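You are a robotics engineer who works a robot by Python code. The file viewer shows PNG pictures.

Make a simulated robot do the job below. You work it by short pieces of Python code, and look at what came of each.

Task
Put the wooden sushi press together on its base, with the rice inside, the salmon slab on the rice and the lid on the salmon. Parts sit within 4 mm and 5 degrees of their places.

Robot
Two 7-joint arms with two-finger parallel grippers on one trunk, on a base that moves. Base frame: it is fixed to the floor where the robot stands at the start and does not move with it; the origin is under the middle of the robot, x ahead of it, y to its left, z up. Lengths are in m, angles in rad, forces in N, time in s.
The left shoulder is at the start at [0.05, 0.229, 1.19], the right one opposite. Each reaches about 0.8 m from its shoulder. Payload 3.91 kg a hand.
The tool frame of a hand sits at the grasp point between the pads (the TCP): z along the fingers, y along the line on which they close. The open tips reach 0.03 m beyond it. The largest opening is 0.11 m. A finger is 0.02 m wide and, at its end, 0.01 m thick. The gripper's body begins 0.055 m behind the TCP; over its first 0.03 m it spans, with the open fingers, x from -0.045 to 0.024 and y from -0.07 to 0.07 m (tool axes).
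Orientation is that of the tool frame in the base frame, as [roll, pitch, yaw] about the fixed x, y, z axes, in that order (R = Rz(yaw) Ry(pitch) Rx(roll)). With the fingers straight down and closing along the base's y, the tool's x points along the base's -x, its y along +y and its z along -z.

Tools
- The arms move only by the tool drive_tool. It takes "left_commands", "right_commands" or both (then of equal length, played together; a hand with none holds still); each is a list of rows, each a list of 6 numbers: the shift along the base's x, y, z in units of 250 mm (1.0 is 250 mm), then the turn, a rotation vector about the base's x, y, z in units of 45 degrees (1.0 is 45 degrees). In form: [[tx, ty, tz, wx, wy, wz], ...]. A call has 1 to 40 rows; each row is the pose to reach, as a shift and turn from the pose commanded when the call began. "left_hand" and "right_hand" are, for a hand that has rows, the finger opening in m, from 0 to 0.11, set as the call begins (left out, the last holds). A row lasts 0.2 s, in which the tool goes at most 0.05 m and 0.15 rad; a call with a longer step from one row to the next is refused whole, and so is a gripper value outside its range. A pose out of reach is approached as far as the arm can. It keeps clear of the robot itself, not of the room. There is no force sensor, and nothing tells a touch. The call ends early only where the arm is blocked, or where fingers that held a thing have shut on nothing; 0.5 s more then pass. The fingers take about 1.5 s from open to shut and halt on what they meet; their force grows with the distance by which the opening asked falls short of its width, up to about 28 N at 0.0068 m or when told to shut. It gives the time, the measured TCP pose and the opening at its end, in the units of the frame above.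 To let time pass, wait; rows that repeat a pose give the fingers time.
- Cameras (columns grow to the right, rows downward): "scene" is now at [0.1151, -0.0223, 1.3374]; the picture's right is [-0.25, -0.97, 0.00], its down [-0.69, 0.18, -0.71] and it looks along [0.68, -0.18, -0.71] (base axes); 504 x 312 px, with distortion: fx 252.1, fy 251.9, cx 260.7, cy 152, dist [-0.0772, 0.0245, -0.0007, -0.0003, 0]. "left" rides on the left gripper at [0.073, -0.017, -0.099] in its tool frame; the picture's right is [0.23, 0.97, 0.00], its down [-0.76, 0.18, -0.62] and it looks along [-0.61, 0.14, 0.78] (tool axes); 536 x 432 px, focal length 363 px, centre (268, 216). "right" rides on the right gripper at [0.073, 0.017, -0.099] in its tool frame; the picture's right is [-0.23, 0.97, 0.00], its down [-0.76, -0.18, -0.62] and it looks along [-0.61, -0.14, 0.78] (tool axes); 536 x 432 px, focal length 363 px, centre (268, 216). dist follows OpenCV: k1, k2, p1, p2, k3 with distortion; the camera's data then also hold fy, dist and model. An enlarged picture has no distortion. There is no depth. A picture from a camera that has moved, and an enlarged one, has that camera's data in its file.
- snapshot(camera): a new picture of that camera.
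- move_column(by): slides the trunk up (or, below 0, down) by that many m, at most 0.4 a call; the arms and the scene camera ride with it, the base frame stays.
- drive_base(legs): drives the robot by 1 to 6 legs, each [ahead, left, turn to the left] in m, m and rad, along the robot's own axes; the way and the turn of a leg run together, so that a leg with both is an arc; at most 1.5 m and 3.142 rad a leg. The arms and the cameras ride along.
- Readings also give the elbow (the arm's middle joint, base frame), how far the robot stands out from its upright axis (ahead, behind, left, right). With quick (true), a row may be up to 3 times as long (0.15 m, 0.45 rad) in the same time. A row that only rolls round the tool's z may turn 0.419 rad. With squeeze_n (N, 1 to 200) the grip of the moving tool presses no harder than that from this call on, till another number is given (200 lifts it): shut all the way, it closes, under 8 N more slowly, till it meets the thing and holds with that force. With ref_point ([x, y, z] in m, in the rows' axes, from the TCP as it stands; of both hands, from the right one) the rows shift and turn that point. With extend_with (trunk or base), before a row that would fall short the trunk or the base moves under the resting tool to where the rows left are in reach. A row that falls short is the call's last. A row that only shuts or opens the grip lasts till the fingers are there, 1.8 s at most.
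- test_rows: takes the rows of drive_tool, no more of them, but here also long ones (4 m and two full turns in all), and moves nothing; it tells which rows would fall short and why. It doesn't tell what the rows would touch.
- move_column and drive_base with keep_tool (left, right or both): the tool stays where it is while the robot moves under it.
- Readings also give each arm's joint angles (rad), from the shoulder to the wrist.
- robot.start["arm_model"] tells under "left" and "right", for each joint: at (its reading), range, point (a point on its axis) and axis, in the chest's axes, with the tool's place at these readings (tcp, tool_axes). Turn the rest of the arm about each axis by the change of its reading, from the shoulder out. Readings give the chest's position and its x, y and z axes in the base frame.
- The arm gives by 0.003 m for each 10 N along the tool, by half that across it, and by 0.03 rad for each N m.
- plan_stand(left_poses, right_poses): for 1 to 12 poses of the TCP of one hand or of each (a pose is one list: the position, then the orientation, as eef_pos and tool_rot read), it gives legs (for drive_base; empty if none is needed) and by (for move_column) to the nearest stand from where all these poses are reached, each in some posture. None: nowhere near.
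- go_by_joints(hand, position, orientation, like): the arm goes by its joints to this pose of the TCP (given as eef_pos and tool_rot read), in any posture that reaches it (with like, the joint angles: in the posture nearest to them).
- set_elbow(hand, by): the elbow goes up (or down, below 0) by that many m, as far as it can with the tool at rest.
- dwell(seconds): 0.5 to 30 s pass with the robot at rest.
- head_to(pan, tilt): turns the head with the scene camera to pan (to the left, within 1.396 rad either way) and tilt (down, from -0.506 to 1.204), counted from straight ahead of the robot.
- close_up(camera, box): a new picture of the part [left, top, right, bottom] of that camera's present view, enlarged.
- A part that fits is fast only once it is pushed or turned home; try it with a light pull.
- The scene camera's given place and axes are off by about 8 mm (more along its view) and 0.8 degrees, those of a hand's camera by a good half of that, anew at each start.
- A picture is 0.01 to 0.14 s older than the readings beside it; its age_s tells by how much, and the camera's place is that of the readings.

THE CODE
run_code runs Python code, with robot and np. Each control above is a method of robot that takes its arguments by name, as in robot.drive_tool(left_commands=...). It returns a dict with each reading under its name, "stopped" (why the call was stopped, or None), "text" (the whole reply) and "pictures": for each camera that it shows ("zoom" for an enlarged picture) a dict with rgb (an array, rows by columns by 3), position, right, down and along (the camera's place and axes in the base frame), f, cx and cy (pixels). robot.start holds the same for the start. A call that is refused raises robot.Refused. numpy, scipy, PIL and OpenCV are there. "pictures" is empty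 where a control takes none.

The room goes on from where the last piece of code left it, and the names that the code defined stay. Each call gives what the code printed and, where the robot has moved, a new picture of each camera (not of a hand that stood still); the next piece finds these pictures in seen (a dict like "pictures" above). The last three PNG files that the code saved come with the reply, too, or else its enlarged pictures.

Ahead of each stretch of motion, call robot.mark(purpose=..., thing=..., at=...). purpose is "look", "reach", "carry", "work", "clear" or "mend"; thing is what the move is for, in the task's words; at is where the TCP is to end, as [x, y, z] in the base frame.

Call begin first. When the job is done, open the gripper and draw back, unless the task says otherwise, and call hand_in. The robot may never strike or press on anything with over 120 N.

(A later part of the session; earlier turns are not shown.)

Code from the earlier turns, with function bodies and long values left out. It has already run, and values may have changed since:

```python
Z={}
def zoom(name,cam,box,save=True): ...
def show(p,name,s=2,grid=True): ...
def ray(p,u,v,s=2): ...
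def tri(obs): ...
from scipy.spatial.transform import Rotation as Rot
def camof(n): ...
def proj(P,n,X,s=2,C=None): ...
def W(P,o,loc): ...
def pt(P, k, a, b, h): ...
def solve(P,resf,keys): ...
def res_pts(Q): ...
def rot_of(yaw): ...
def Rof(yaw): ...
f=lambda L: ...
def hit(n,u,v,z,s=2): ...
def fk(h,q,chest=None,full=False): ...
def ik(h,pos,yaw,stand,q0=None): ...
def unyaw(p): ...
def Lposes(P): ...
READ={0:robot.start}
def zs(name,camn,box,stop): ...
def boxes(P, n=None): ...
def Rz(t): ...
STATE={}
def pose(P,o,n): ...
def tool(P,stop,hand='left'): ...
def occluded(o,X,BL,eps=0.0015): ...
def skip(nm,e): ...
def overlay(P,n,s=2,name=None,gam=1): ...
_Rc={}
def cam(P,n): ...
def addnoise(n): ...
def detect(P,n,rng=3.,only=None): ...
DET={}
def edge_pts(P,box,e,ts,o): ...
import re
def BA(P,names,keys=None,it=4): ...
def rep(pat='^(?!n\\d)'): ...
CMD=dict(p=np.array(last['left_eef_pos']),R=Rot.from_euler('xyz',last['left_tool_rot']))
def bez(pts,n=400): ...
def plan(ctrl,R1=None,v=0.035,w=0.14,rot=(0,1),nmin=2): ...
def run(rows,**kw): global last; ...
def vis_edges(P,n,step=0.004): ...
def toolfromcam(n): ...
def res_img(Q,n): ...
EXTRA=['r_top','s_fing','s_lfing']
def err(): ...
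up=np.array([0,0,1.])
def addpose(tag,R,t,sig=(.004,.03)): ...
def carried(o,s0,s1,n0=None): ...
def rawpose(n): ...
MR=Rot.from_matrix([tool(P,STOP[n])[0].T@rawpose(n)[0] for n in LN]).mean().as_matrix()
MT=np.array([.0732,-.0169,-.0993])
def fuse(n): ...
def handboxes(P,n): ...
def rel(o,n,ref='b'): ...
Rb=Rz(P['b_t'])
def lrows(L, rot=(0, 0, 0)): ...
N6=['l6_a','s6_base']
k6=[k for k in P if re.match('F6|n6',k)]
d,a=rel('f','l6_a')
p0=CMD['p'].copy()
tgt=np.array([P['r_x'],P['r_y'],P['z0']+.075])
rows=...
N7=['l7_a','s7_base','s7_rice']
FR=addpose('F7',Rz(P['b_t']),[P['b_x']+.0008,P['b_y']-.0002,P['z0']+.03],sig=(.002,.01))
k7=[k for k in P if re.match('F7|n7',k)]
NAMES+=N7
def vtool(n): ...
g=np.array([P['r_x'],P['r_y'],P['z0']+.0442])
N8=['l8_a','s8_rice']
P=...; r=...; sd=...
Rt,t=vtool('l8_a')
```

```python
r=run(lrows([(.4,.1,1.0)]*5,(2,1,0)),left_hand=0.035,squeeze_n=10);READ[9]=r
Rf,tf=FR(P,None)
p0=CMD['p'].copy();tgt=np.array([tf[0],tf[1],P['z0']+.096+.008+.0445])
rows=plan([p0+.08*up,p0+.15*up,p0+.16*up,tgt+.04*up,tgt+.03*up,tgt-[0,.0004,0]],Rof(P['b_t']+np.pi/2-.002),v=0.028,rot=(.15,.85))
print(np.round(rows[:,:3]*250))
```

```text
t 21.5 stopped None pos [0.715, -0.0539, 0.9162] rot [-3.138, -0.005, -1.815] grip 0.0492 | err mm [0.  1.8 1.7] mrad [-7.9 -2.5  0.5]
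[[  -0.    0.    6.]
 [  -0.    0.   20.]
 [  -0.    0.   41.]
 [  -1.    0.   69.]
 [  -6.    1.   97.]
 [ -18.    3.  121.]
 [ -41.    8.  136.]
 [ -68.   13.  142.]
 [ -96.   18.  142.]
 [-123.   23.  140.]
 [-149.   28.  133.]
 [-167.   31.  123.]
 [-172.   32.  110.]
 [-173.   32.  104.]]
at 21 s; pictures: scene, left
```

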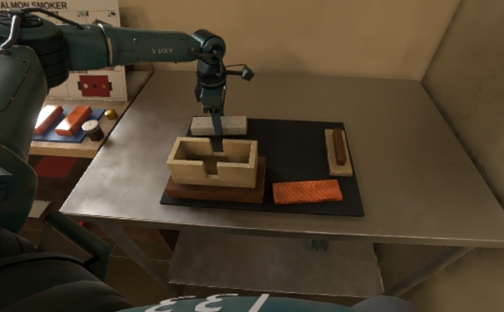

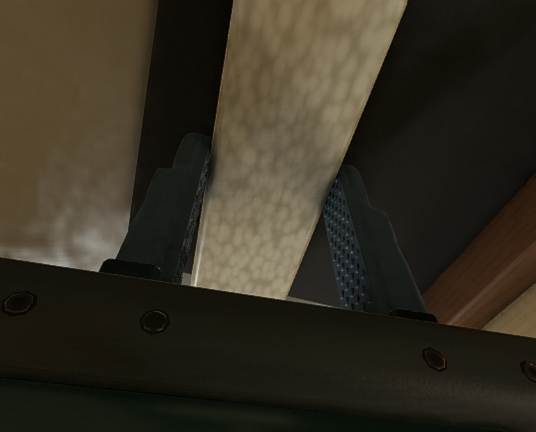

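```python
tgt=tgt+.003*up
rows=plan([p0+.08*up,p0+.14*up,p0+.15*up,tgt+.035*up,tgt+.03*up,tgt-[0,.0004,0]],Rot.from_rotvec([-.004,0,0])*Rof(P['b_t']+np.pi/2-.002),v=0.028,rot=(.15,.85))
robot.mark(purpose='carry',thing='rice',at=[float(tf[0]),float(tf[1]),float(P['z0']+.042+.045)])
r=run(rows);READ[10]=r
zs('l10_a','left',[0,0,536,432],10);zs('s10_base','scene',[150,110,285,213],10);N10=['l10_a','s10_base'];STATE[(10,'f')]=FR
for n in N10: fuse(n)
STATE[(10,'r')]=addpose('R10',*carried('r',9,10))
def quickfit(N,pat,rngs=(6,3,2),only=None):
    global P,sd
    for rng in rngs:
        for n in N: DET[n]=detect(P,n,rng if n[0]=='l' else min(rng,3),only=only)
        P,sd,r=BA(P,N,[k for k in P if re.match(pat,k)],it=6)
    print(len(r),np.median(np.abs(r)))
print(rel('r','l10_a','f'))
quickfit(N10,'R10|n10');print(rel('r','l10_a','f'))
Rt,t=vtool('l10_a');print('tool in frame',(t-tf)@Rf*1000)
overlay(P,'l10_a',gam=.7);overlay(P,'s10_base')
```

```text
t 24.8 stopped None pos [0.5429, -0.022, 1.02] rot [-3.141, -0.005, -1.913] grip 0.049 | err mm [ 0.5  1.5 -1.3] mrad [-0.9  1.1  2.7]
(array([ 0.28,  0.9 , 73.46]), array([ 1.4,  0.9, -0.6]))
78 0.32777536162031173
(array([ 0.67,  1.3 , 74.22]), array([ 6.4, 11.2,  5.3]))
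tool in frame [ -0.527    0.5574 119.7641]
at 25 s; pictures: scene, left, ov_l10_a.png, ov_s10_base.png
```

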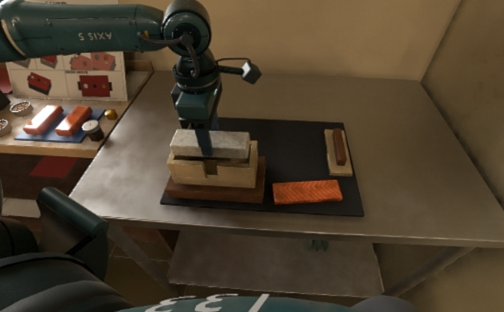

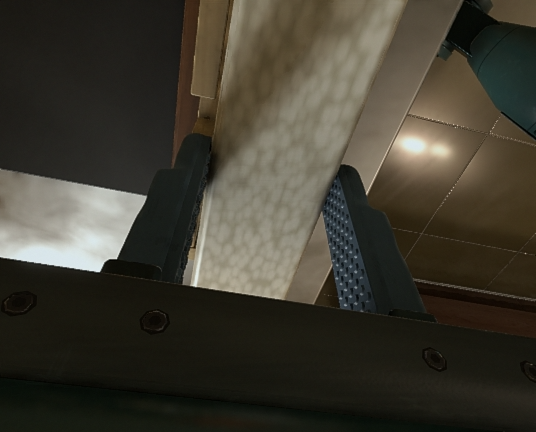

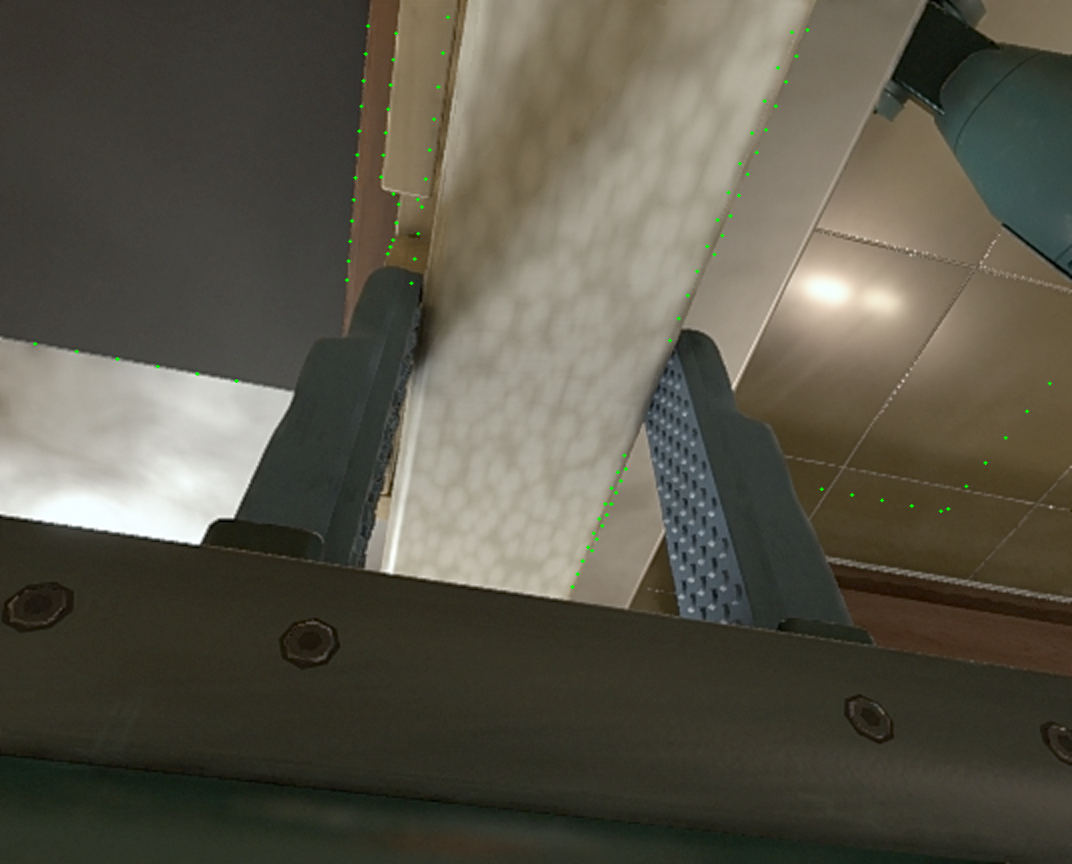

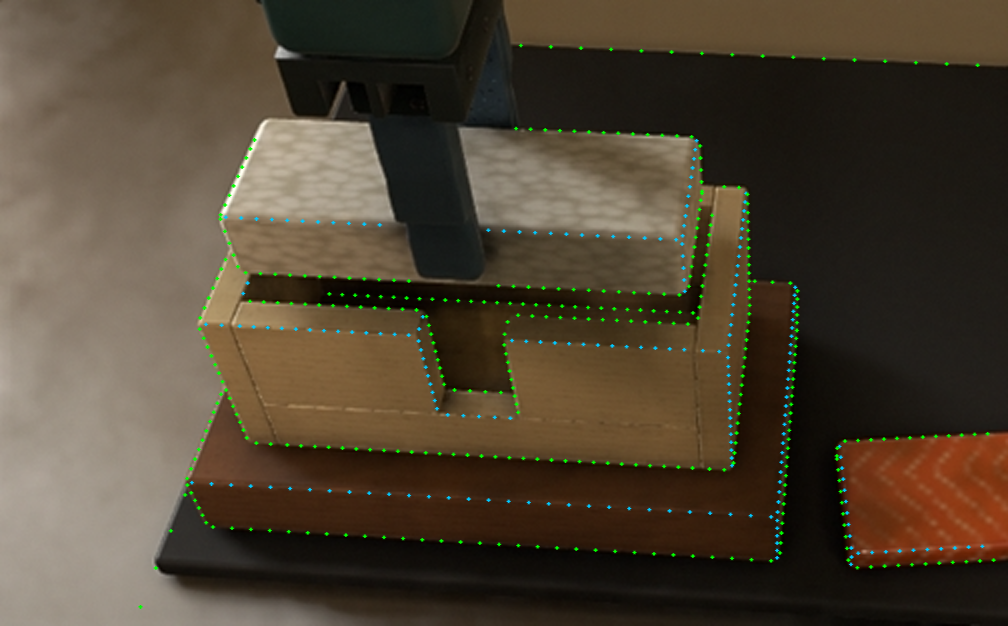

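```python
zs('l10_b','left',[160,0,420,210],10);zs('s10_l','scene',[155,122,225,172],10);zs('s10_r','scene',[205,122,275,180],10)
N10+=['l10_b','s10_l','s10_r']
for n in N10: fuse(n)
STATE[(10,'r')]=addpose('R10',Rf@Rot.from_euler('xyz',[.004,0,.001]).as_matrix(),tf+Rf@[-.0008,.0012,.0747],sig=(.002,.005))
quickfit(N10,'R10|n10',(3,2,2),only=('f','base','rice','sal'));print(rel('r','l10_a','f'))
Rt,t=vtool('l10_a');print('tool in frame',(t-tf)@Rf*1000)
overlay(P,'l10_b',gam=.8);overlay(P,'s10_l');overlay(P,'s10_r')
```

```text
144 0.4023744384821603
(array([-0.91,  0.94, 75.74]), array([3.4, 3.3, 0.5]))
tool in frame [ -0.1809   0.6282 119.5849]
at 25 s; pictures: ov_l10_b.png, ov_s10_l.png, ov_s10_r.png
```

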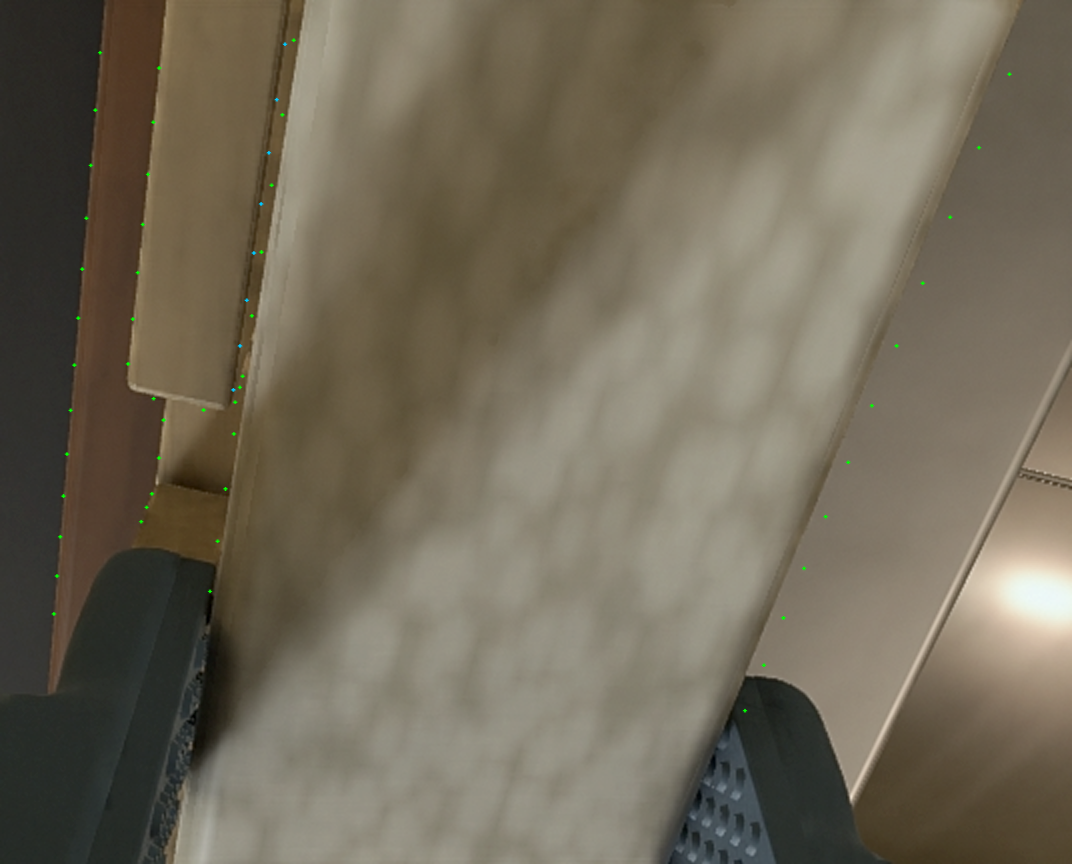

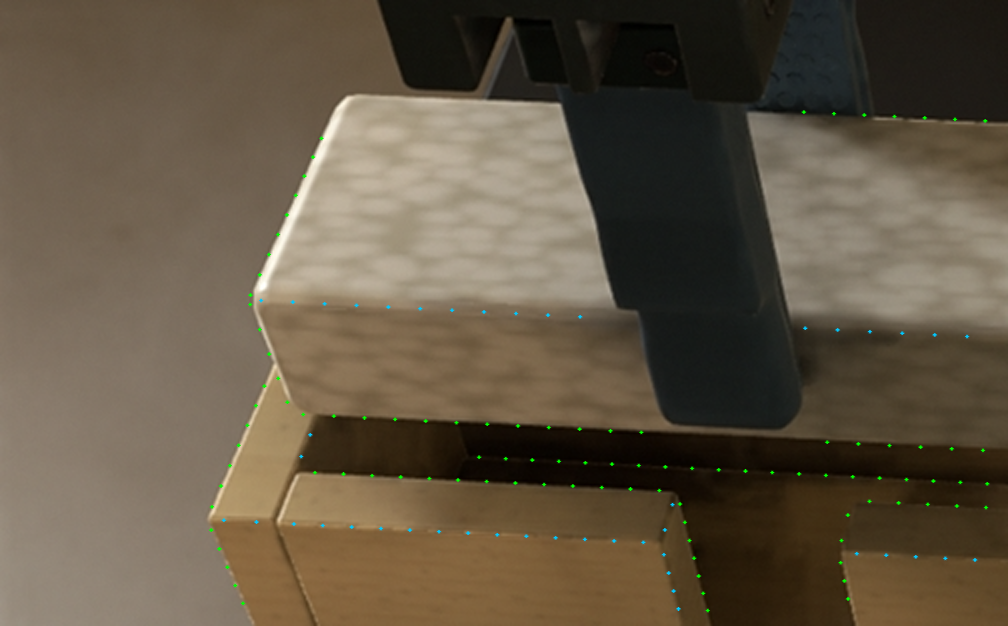

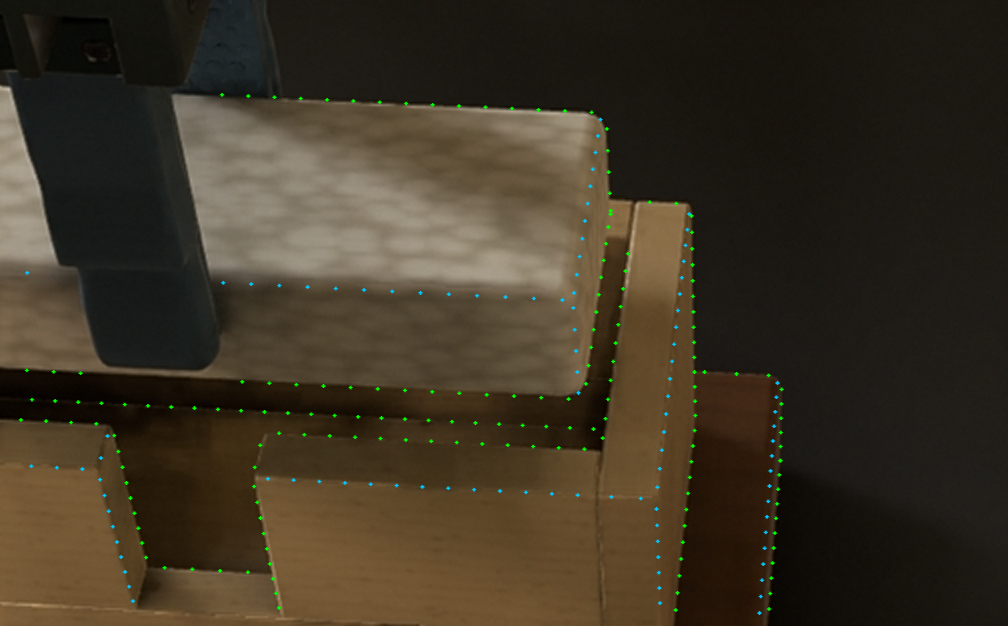

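```python
zs_=[-2,-5,-9,-14,-21,-30,-39,-47,-54,-59,-61.5,-62.5]
r=run(lrows([(-.3,-1.0,z) for z in zs_],(-2,0,-1)));READ[11]=r
zs('l11_a','left',[0,0,536,432],11);zs('s11_base','scene',[150,120,285,213],11);N11=['l11_a','s11_base'];STATE[(11,'f')]=FR
for n in N11: fuse(n)
STATE[(11,'r')]=addpose('R11',Rf,tf+Rf@[0,0,.012],sig=(.002,.01))
quickfit(N11,'n11',(6,3,2),only=('f','base','sal'))
quickfit(N11,'R11|n11',(4,2),only=('f','base','rice','sal'));print(rel('r','l11_a','f'))
Rt,t=vtool('l11_a');print('tool in frame',(t-tf)@Rf*1000)
overlay(P,'l11_a',gam=.7);overlay(P,'s11_base')
```

```text
t 27.4 stopped None pos [0.5424, -0.0254, 0.9592] rot [-3.14, -0.005, -1.913] grip 0.049 | err mm [ 0.6 -1.1  0.4] mrad [ 0.6 -0.5  3.7]
70 0.3705287481716235
78 0.3829460588347071
(array([ 0.25,  0.29, 13.4 ]), array([ 2.9, -1.4, -2.5]))
tool in frame [ 0.1953 -0.7363 59.3915]
at 27 s; pictures: scene, left, ov_l11_a.png, ov_s11_base.png
```

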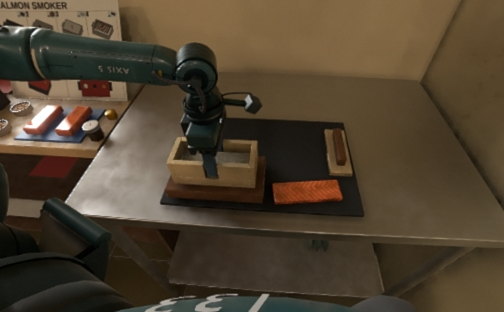

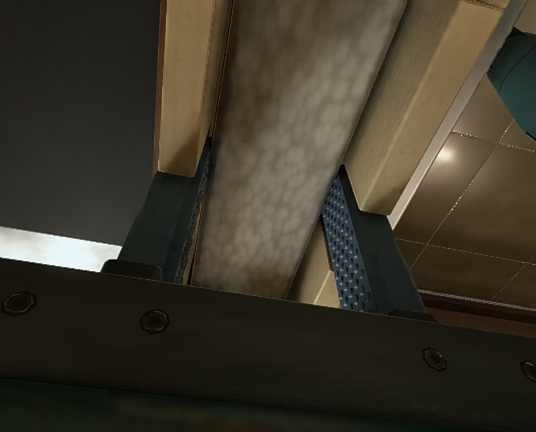

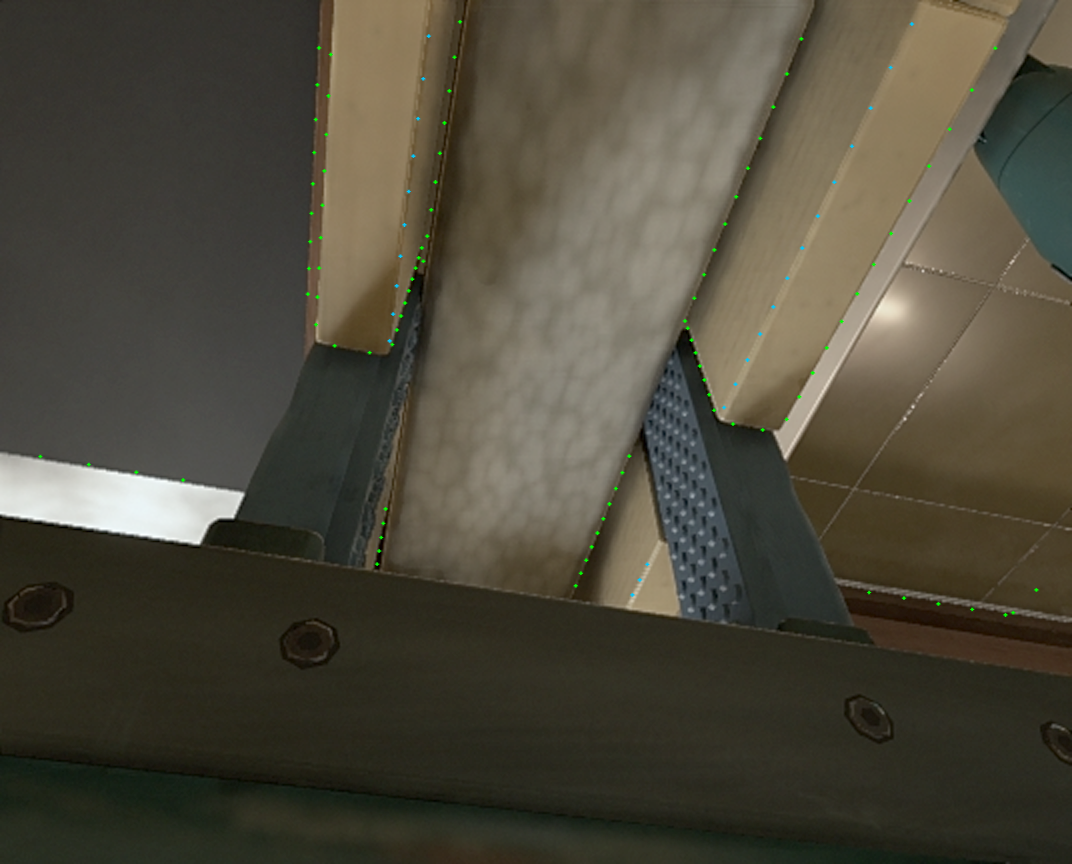

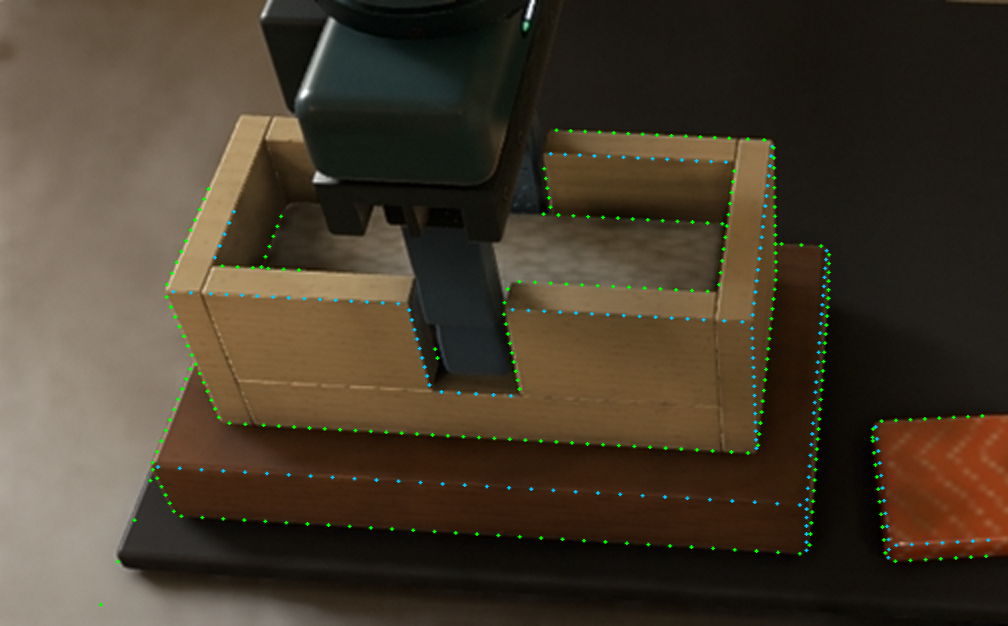

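```python
r=run(lrows([(0,0,-1.8)]))
robot.mark(purpose='clear',thing='rice',at=(CMD['p']+.07*up).tolist())
r=run([[0]*6],left_hand=0.066)
p0=CMD['p'].copy();tgt=np.array([P['s_x'],P['s_y'],P['z0']+.056])
rows=plan([p0+.05*up,p0+.09*up,p0+.11*up,p0+.11*up,tgt+.14*up,tgt+.07*up,tgt],Rof(P['s_t']+np.pi/2),v=0.032,rot=(.3,.9))
print(np.round((rows[:,:3]*250)@Rb))
print(robot.test_rows(left_commands=rows.tolist())['text'])
```

```text
t 27.9 stopped None pos [0.5431, -0.0237, 0.9565] rot [-3.14, -0.005, -1.913] grip 0.049 | err mm [ 1.3  0.6 -0.5] mrad [ 0.6 -0.5  3.7]
t 28.4 stopped None pos [0.5432, -0.0238, 0.9565] rot [-3.14, -0.005, -1.913] grip 0.0657 | err mm [ 1.4  0.5 -0.5] mrad [ 0.6 -0.5  3.7]
[[  -0.   -0.    6.]
 [  -0.   -0.   21.]
 [  -0.   -0.   42.]
 [  -0.   -3.   71.]
 [  -2.  -21.   93.]
 [  -6.  -51.   97.]
 [  -9.  -80.   94.]
 [ -12. -110.   87.]
 [ -15. -137.   75.]
 [ -18. -163.   59.]
 [ -20. -183.   37.]
 [ -21. -194.   11.]
 [ -22. -198.  -11.]
 [ -22. -198.  -25.]
 [ -22. -198.  -31.]]
every row is in reach
at 28 s; pictures: scene, left
```

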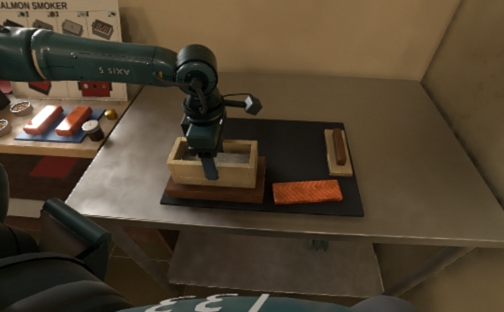

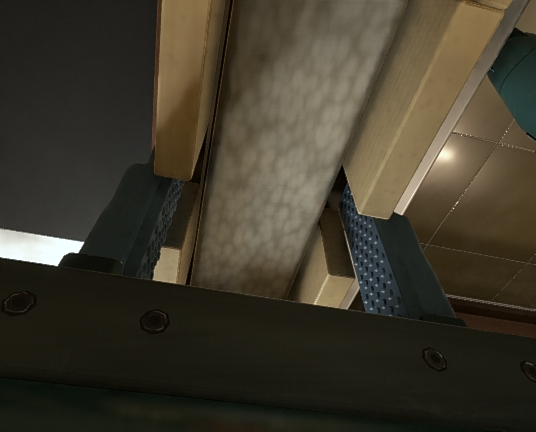

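```python
robot.mark(purpose='reach',thing='salmon slab',at=[float(P['s_x']),float(P['s_y']),float(P['z0']+.0315)])
r=run(rows);READ[12]=r
zs('l12_a','left',[0,0,536,432],12);zs('s12_base','scene',[150,120,285,213],12);zs('s12_sal','scene',[262,150,372,220],12)
N12=['l12_a','s12_base','s12_sal'];STATE[(12,'f')]=FR
RI=addpose('R12',Rf,tf+Rf@[0,0,.012],sig=(.002,.003));STATE[(12,'r')]=RI
for n in N12: fuse(n)
quickfit(N12,'R12|n12',(5,3,2),only=('f','base','rice','sal','lid','han'));print(rel('r','l12_a','f'))
Rt,t=vtool('l12_a');print('tool in salmon axes',(t-[P['s_x'],P['s_y'],P['z0']])@Rz(P['s_t'])*1000,(Rot.from_matrix(Rt)*Rof(P['s_t']+np.pi/2).inv()).as_rotvec()*1000,(t-CMD['p'])*1000)
overlay(P,'l12_a',gam=.7);overlay(P,'s12_base');overlay(P,'s12_sal')
```

```text
t 31.8 stopped None pos [0.4543, -0.203, 0.9256] rot [3.14, -0.001, -1.787] grip 0.0657 | err mm [-0.3  0.6 -0.2] mrad [-0.6  1.8 -5.6]
102 0.32181656754768617
(array([-0.49, -0.05, 11.53]), array([-0.,  0., -0.]))
tool in salmon axes [-0.1552  1.6896 55.8102] [-0.713   2.3442 -4.7538] [ 0.2014  1.6847 -0.1898]
at 32 s; pictures: scene, left, ov_l12_a.png, ov_s12_base.png, ov_s12_sal.png
```

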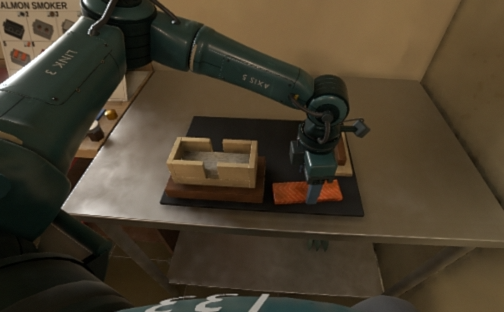

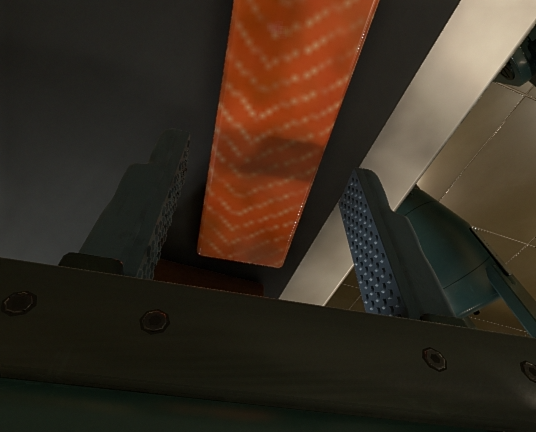

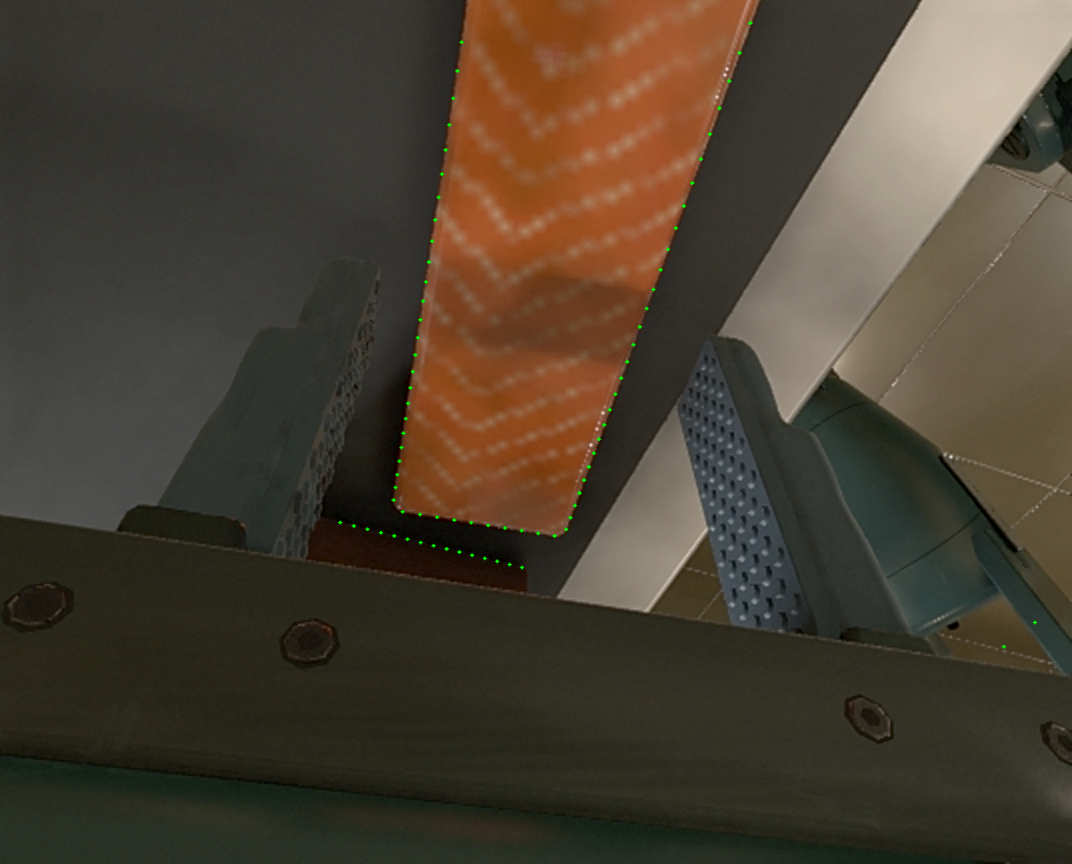

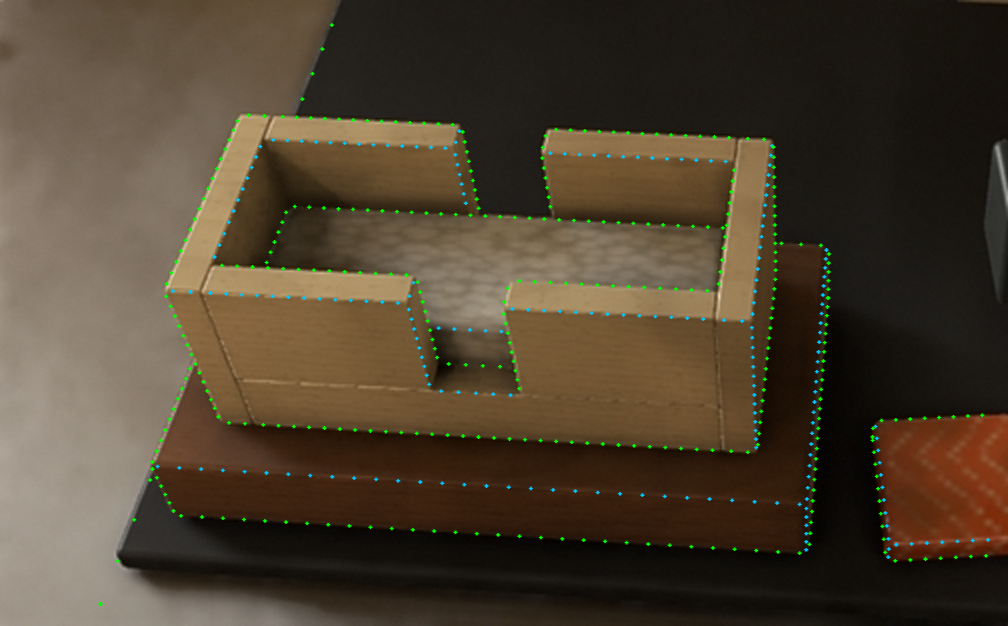

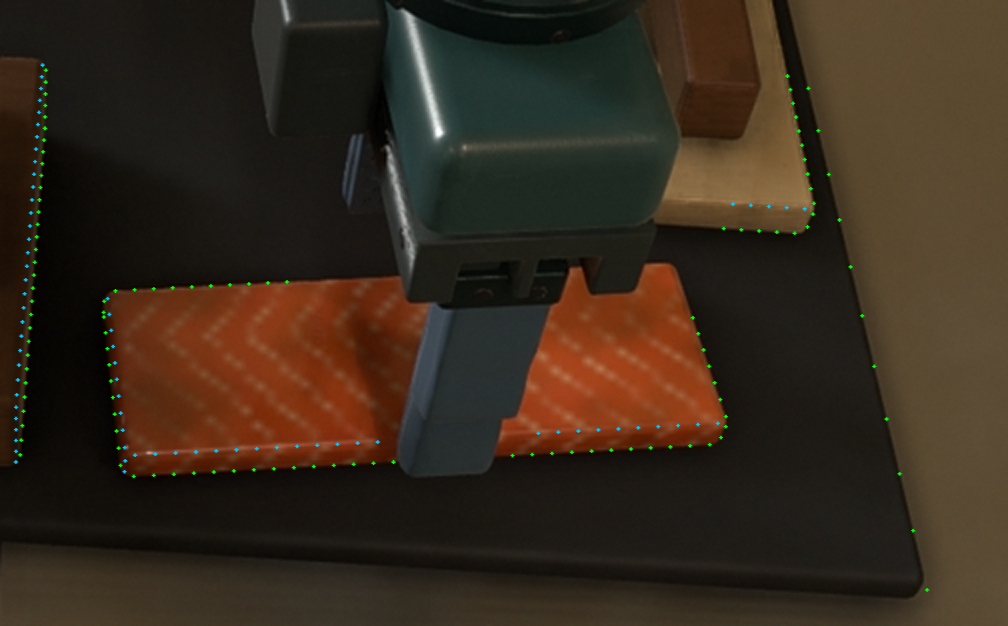

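```python
g=np.array([P['s_x'],P['s_y'],P['z0']+.0315])
r=run(plan([g-[0,.0012,0]],Rof(P['s_t']+np.pi/2+.003),v=0.012));READ[13]=r
zs('l13_a','left',[0,0,536,432],13);zs('s13_sal','scene',[262,150,372,220],13)
N13=['l13_a','s13_sal'];STATE[(13,'f')]=FR;STATE[(13,'r')]=RI
for n in N13: fuse(n)
quickfit(N13,'n13',(5,3,2),only=('f','base','sal','lid','han'))
Rt,t=vtool('l13_a');print('tool in salmon axes',(t-[P['s_x'],P['s_y'],P['z0']])@Rz(P['s_t'])*1000,(Rot.from_matrix(Rt)*Rof(P['s_t']+np.pi/2).inv()).as_rotvec()*1000,(t-CMD['p'])*1000)
overlay(P,'l13_a',gam=.7);overlay(P,'s13_sal',gam=.7)
```

```text
t 32.8 stopped None pos [0.4565, -0.2043, 0.9025] rot [3.139, -0.001, -1.78] grip 0.0657 | err mm [1.9 0.5 1.2] mrad [-0.4  2.7 -1.6]
24 0.15346408302189807
tool in salmon axes [ 0.9513 -0.0008 31.7903] [-0.7064  2.4618  2.7805] [0.9302 1.0004 0.2903]
at 33 s; pictures: scene, left, ov_l13_a.png, ov_s13_sal.png
```

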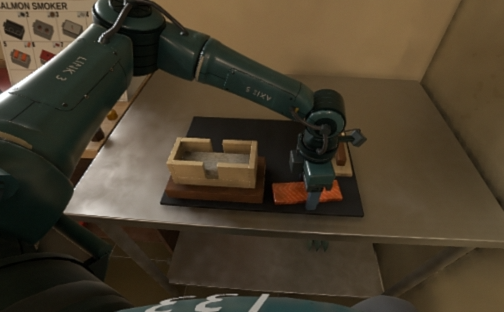

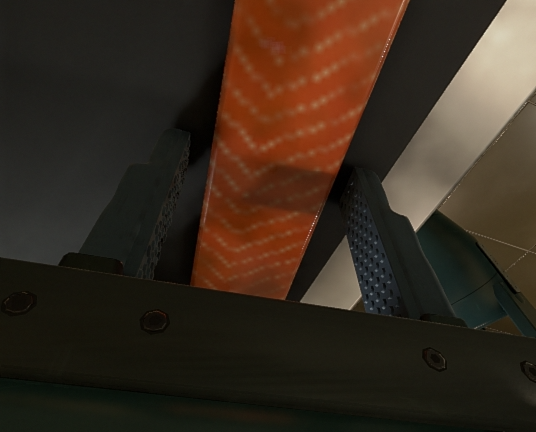

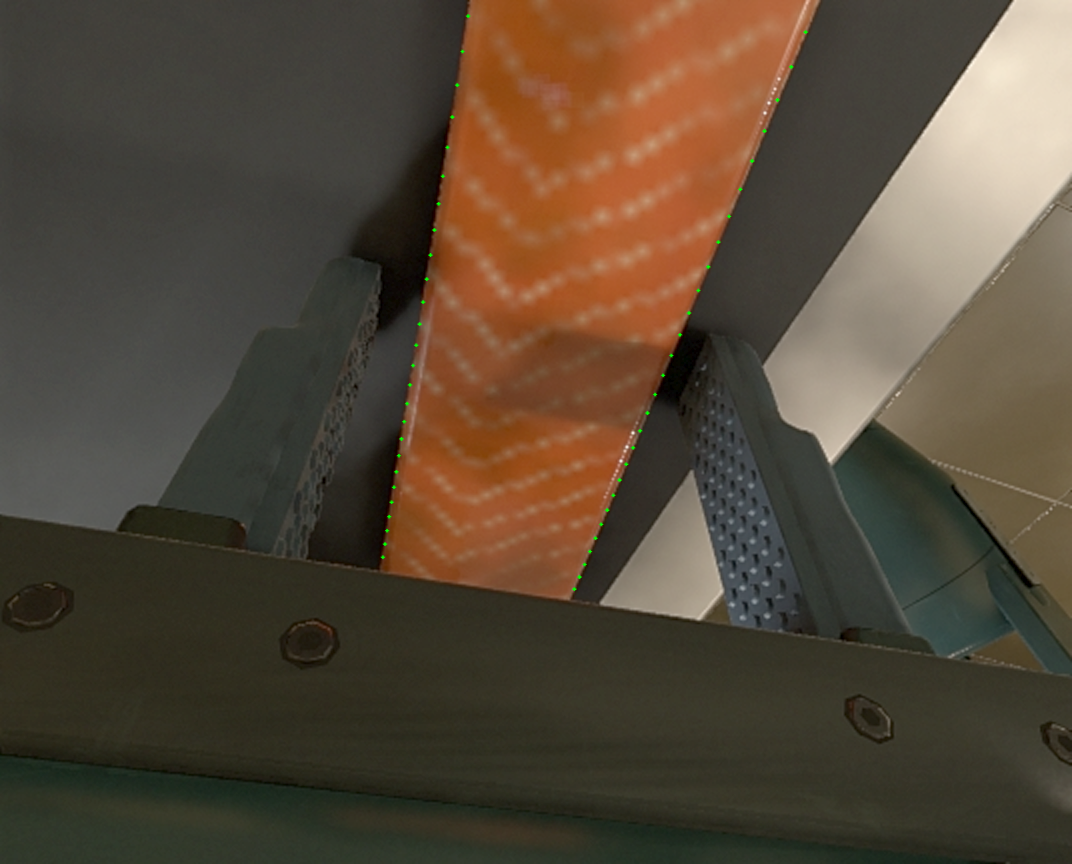

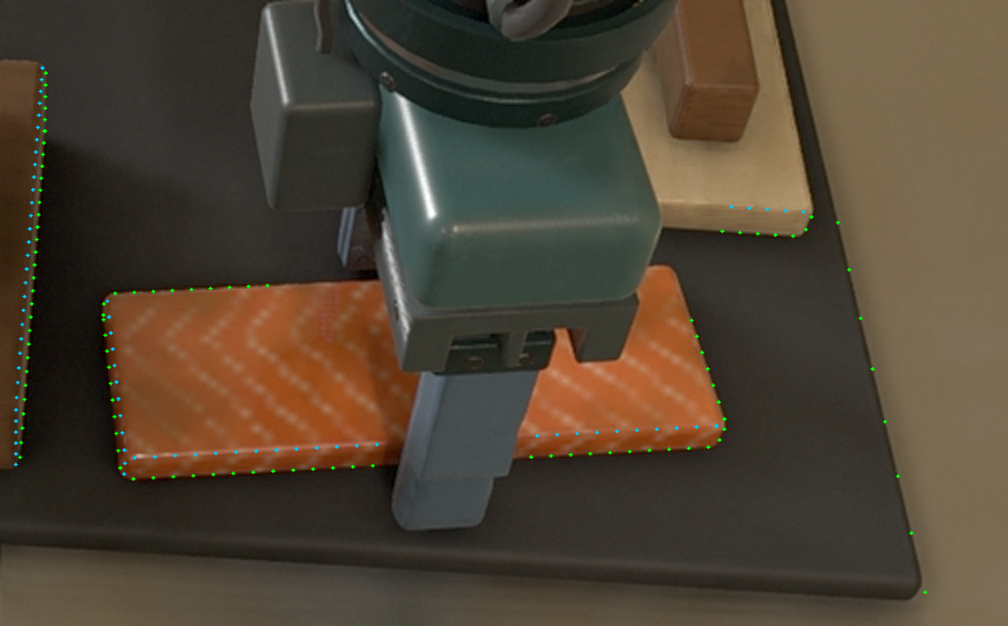

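```python
r=run(lrows([(-.8,0,-.3)]*5),left_hand=0.035,squeeze_n=9);READ[14]=r
p0=CMD['p'].copy();tgt=np.array([tf[0],tf[1],P['z0']+.096+.011+.0315])-[.0004,.0012,0]
rows=plan([p0+.07*up,p0+.13*up,p0+.16*up,p0+.16*up,tgt+.035*up,tgt+.03*up,tgt],Rot.from_rotvec([-.001,0,0])*Rof(P['b_t']+np.pi/2+.002),v=0.03,rot=(.3,.85))
print(np.round((rows[:,:3]*250)@Rb))
```

```text
t 35.2 stopped None pos [0.4544, -0.202, 0.8998] rot [3.139, -0.001, -1.78] grip 0.0485 | err mm [ 0.6  2.5 -1.2] mrad [-0.4  2.7 -1.6]
[[  0.   0.   6.]
 [  0.   0.  20.]
 [  0.   0.  41.]
 [  0.   0.  68.]
 [  0.   2.  97.]
 [  1.  11. 125.]
 [  4.  33. 141.]
 [  7.  62. 146.]
 [ 10.  91. 147.]
 [ 13. 119. 144.]
 [ 17. 148. 140.]
 [ 20. 175. 134.]
 [ 22. 193. 125.]
 [ 22. 199. 113.]
 [ 22. 199. 107.]]
at 35 s; pictures: scene, left
```

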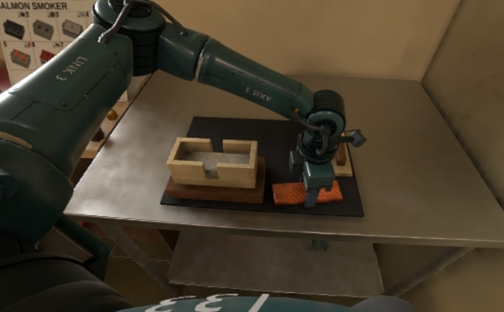

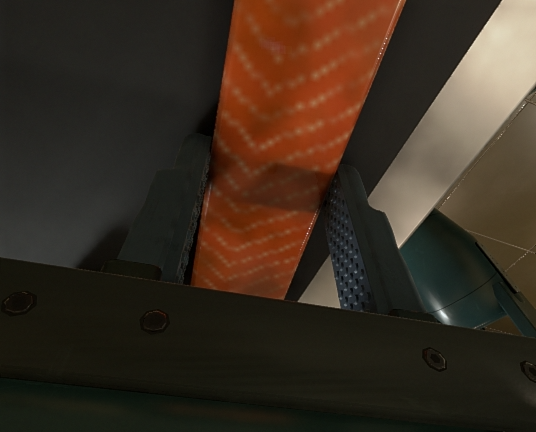

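```python
robot.mark(purpose='carry',thing='salmon slab',at=[float(tf[0]),float(tf[1]),float(P['z0']+.070+.0315)])
r=run(rows);READ[15]=r
zs('l15_a','left',[0,0,536,432],15);zs('l15_b','left',[160,0,420,210],15);zs('s15_base','scene',[150,110,285,213],15);zs('s15_l','scene',[155,122,225,172],15);zs('s15_r','scene',[205,122,275,180],15)
N15=['l15_a','l15_b','s15_base','s15_l','s15_r'];STATE[(15,'f')]=FR;STATE[(15,'r')]=RI
for n in N15: fuse(n)
STATE[(15,'s')]=addpose('S15',*carried('s',14,15))
quickfit(N15,'n15',(6,3,2),only=('f','base'))
Rt,t=vtool('l15_a');print('tool in frame',(t-tf)@Rf*1000)
STATE[(15,'s')]=addpose('S15',Rt@Rof(np.pi/2).as_matrix().T,t+Rt@[0,0,.0312],sig=(.0015,.008));print(rel('s','l15_a','f'))
quickfit(N15,'S15|n15',(3,2,2),only=('f','base','sal'));print(rel('s','l15_a','f'))
overlay(P,'l15_a',gam=.8);overlay(P,'s15_l');overlay(P,'s15_r')
```

```text
t 38.5 stopped None pos [0.5431, -0.0232, 1.0064] rot [-3.138, 0.002, -1.91] grip 0.0485 | err mm [ 1.1  1.1 -1.9] mrad [ 1.7 -4.1  1.7]
108 0.391200945780156
tool in frame [ -0.5306   0.4869 108.5822]
(array([-0.39,  0.57, 77.38]), array([ 2.7, -4.5,  3.8]))
136 0.44487287281503474
(array([-0.42,  0.21, 77.07]), array([ 2.2, 19.4,  1.5]))
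at 39 s; pictures: scene, left, ov_l15_a.png, ov_s15_l.png, ov_s15_r.png
```

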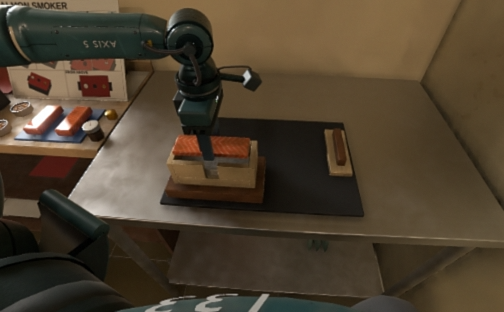

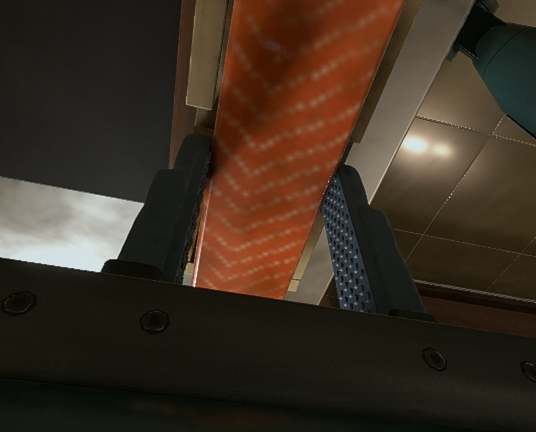

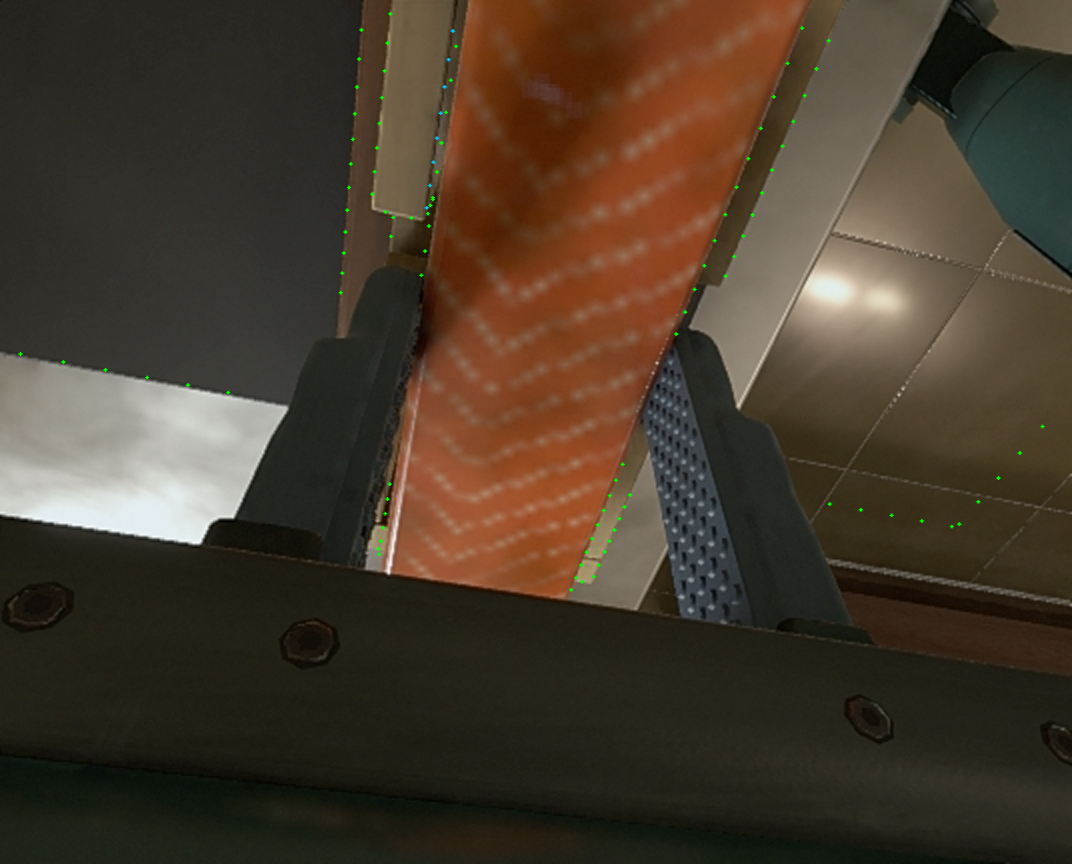

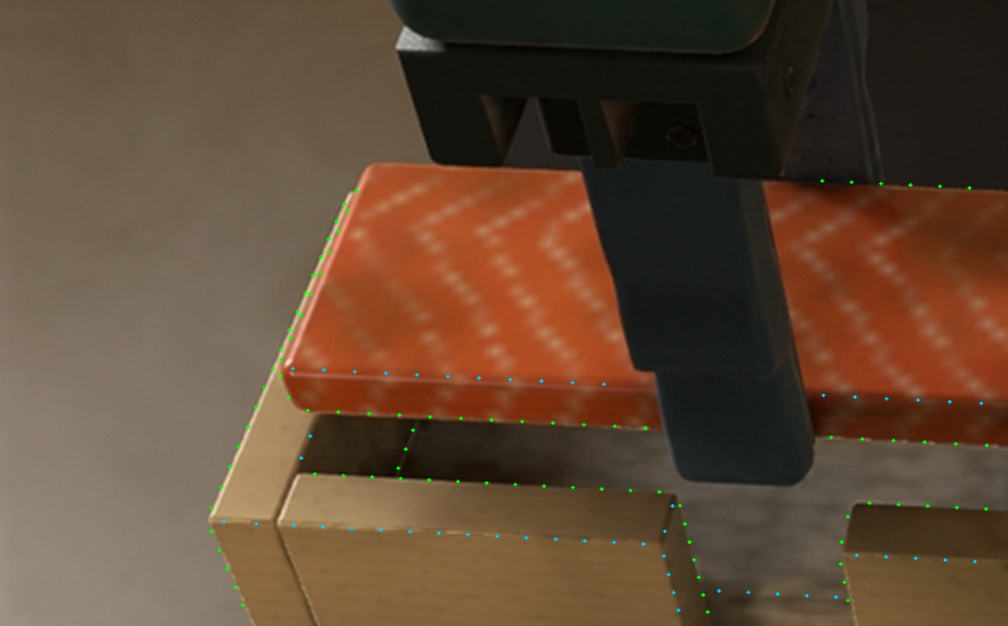

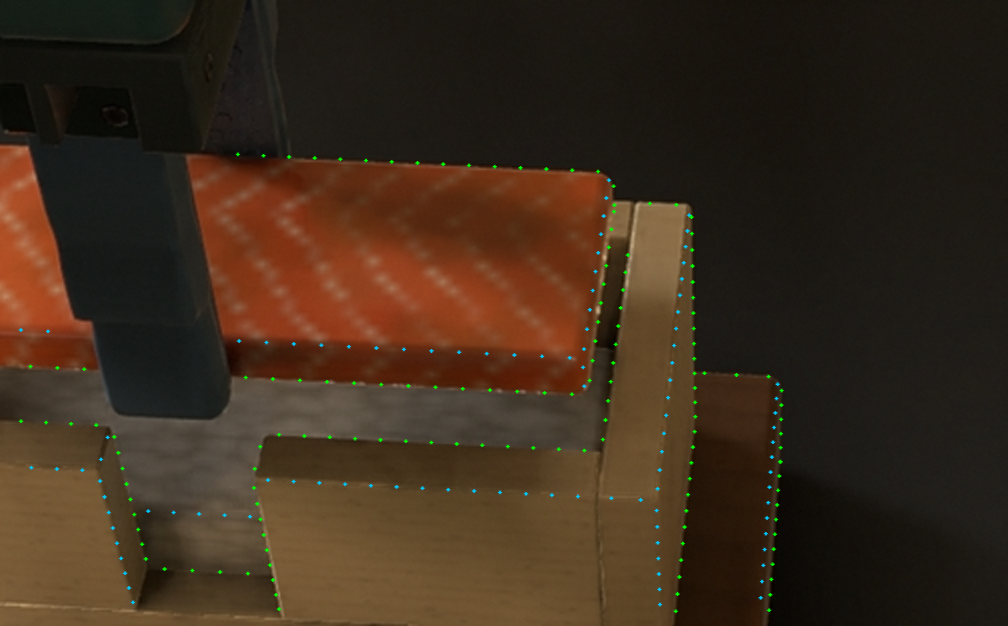

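```python
r=run(lrows([(-.2,0,z) for z in [-2.5,-6.5,-11,-16,-23,-30,-35,-38]],(-1,0,-1)));READ[16]=r
zs('l16_a','left',[0,0,536,432],16);zs('s16_base','scene',[150,120,285,213],16);N16=['l16_a','s16_base'];STATE[(16,'f')]=FR;STATE[(16,'r')]=RI
for n in N16: fuse(n)
STATE[(16,'s')]=addpose('S16',Rf,tf+Rf@[0,0,.0397],sig=(.002,.01))
quickfit(N16,'n16',(6,3,2),only=('f','base'))
quickfit(N16,'S16|n16',(4,2),only=('f','base','sal'));print(rel('s','l16_a','f'))
Rt,t=vtool('l16_a');print('tool in frame',(t-tf)@Rf*1000)
overlay(P,'l16_a',gam=.7);overlay(P,'s16_base')
```

```text
t 40.4 stopped None pos [0.5414, -0.0242, 0.9716] rot [-3.138, 0.0, -1.91] grip 0.0485 | err mm [-0.4  0.   1.3] mrad [ 0.7 -3.7  2.7]
70 0.3956531067384414
78 0.37144367233001285
(array([-0.45,  0.68, 39.38]), array([ 2.8, -6.5,  2.3]))
tool in frame [-0.6891  0.0434 71.4912]
at 40 s; pictures: scene, left, ov_l16_a.png, ov_s16_base.png
```

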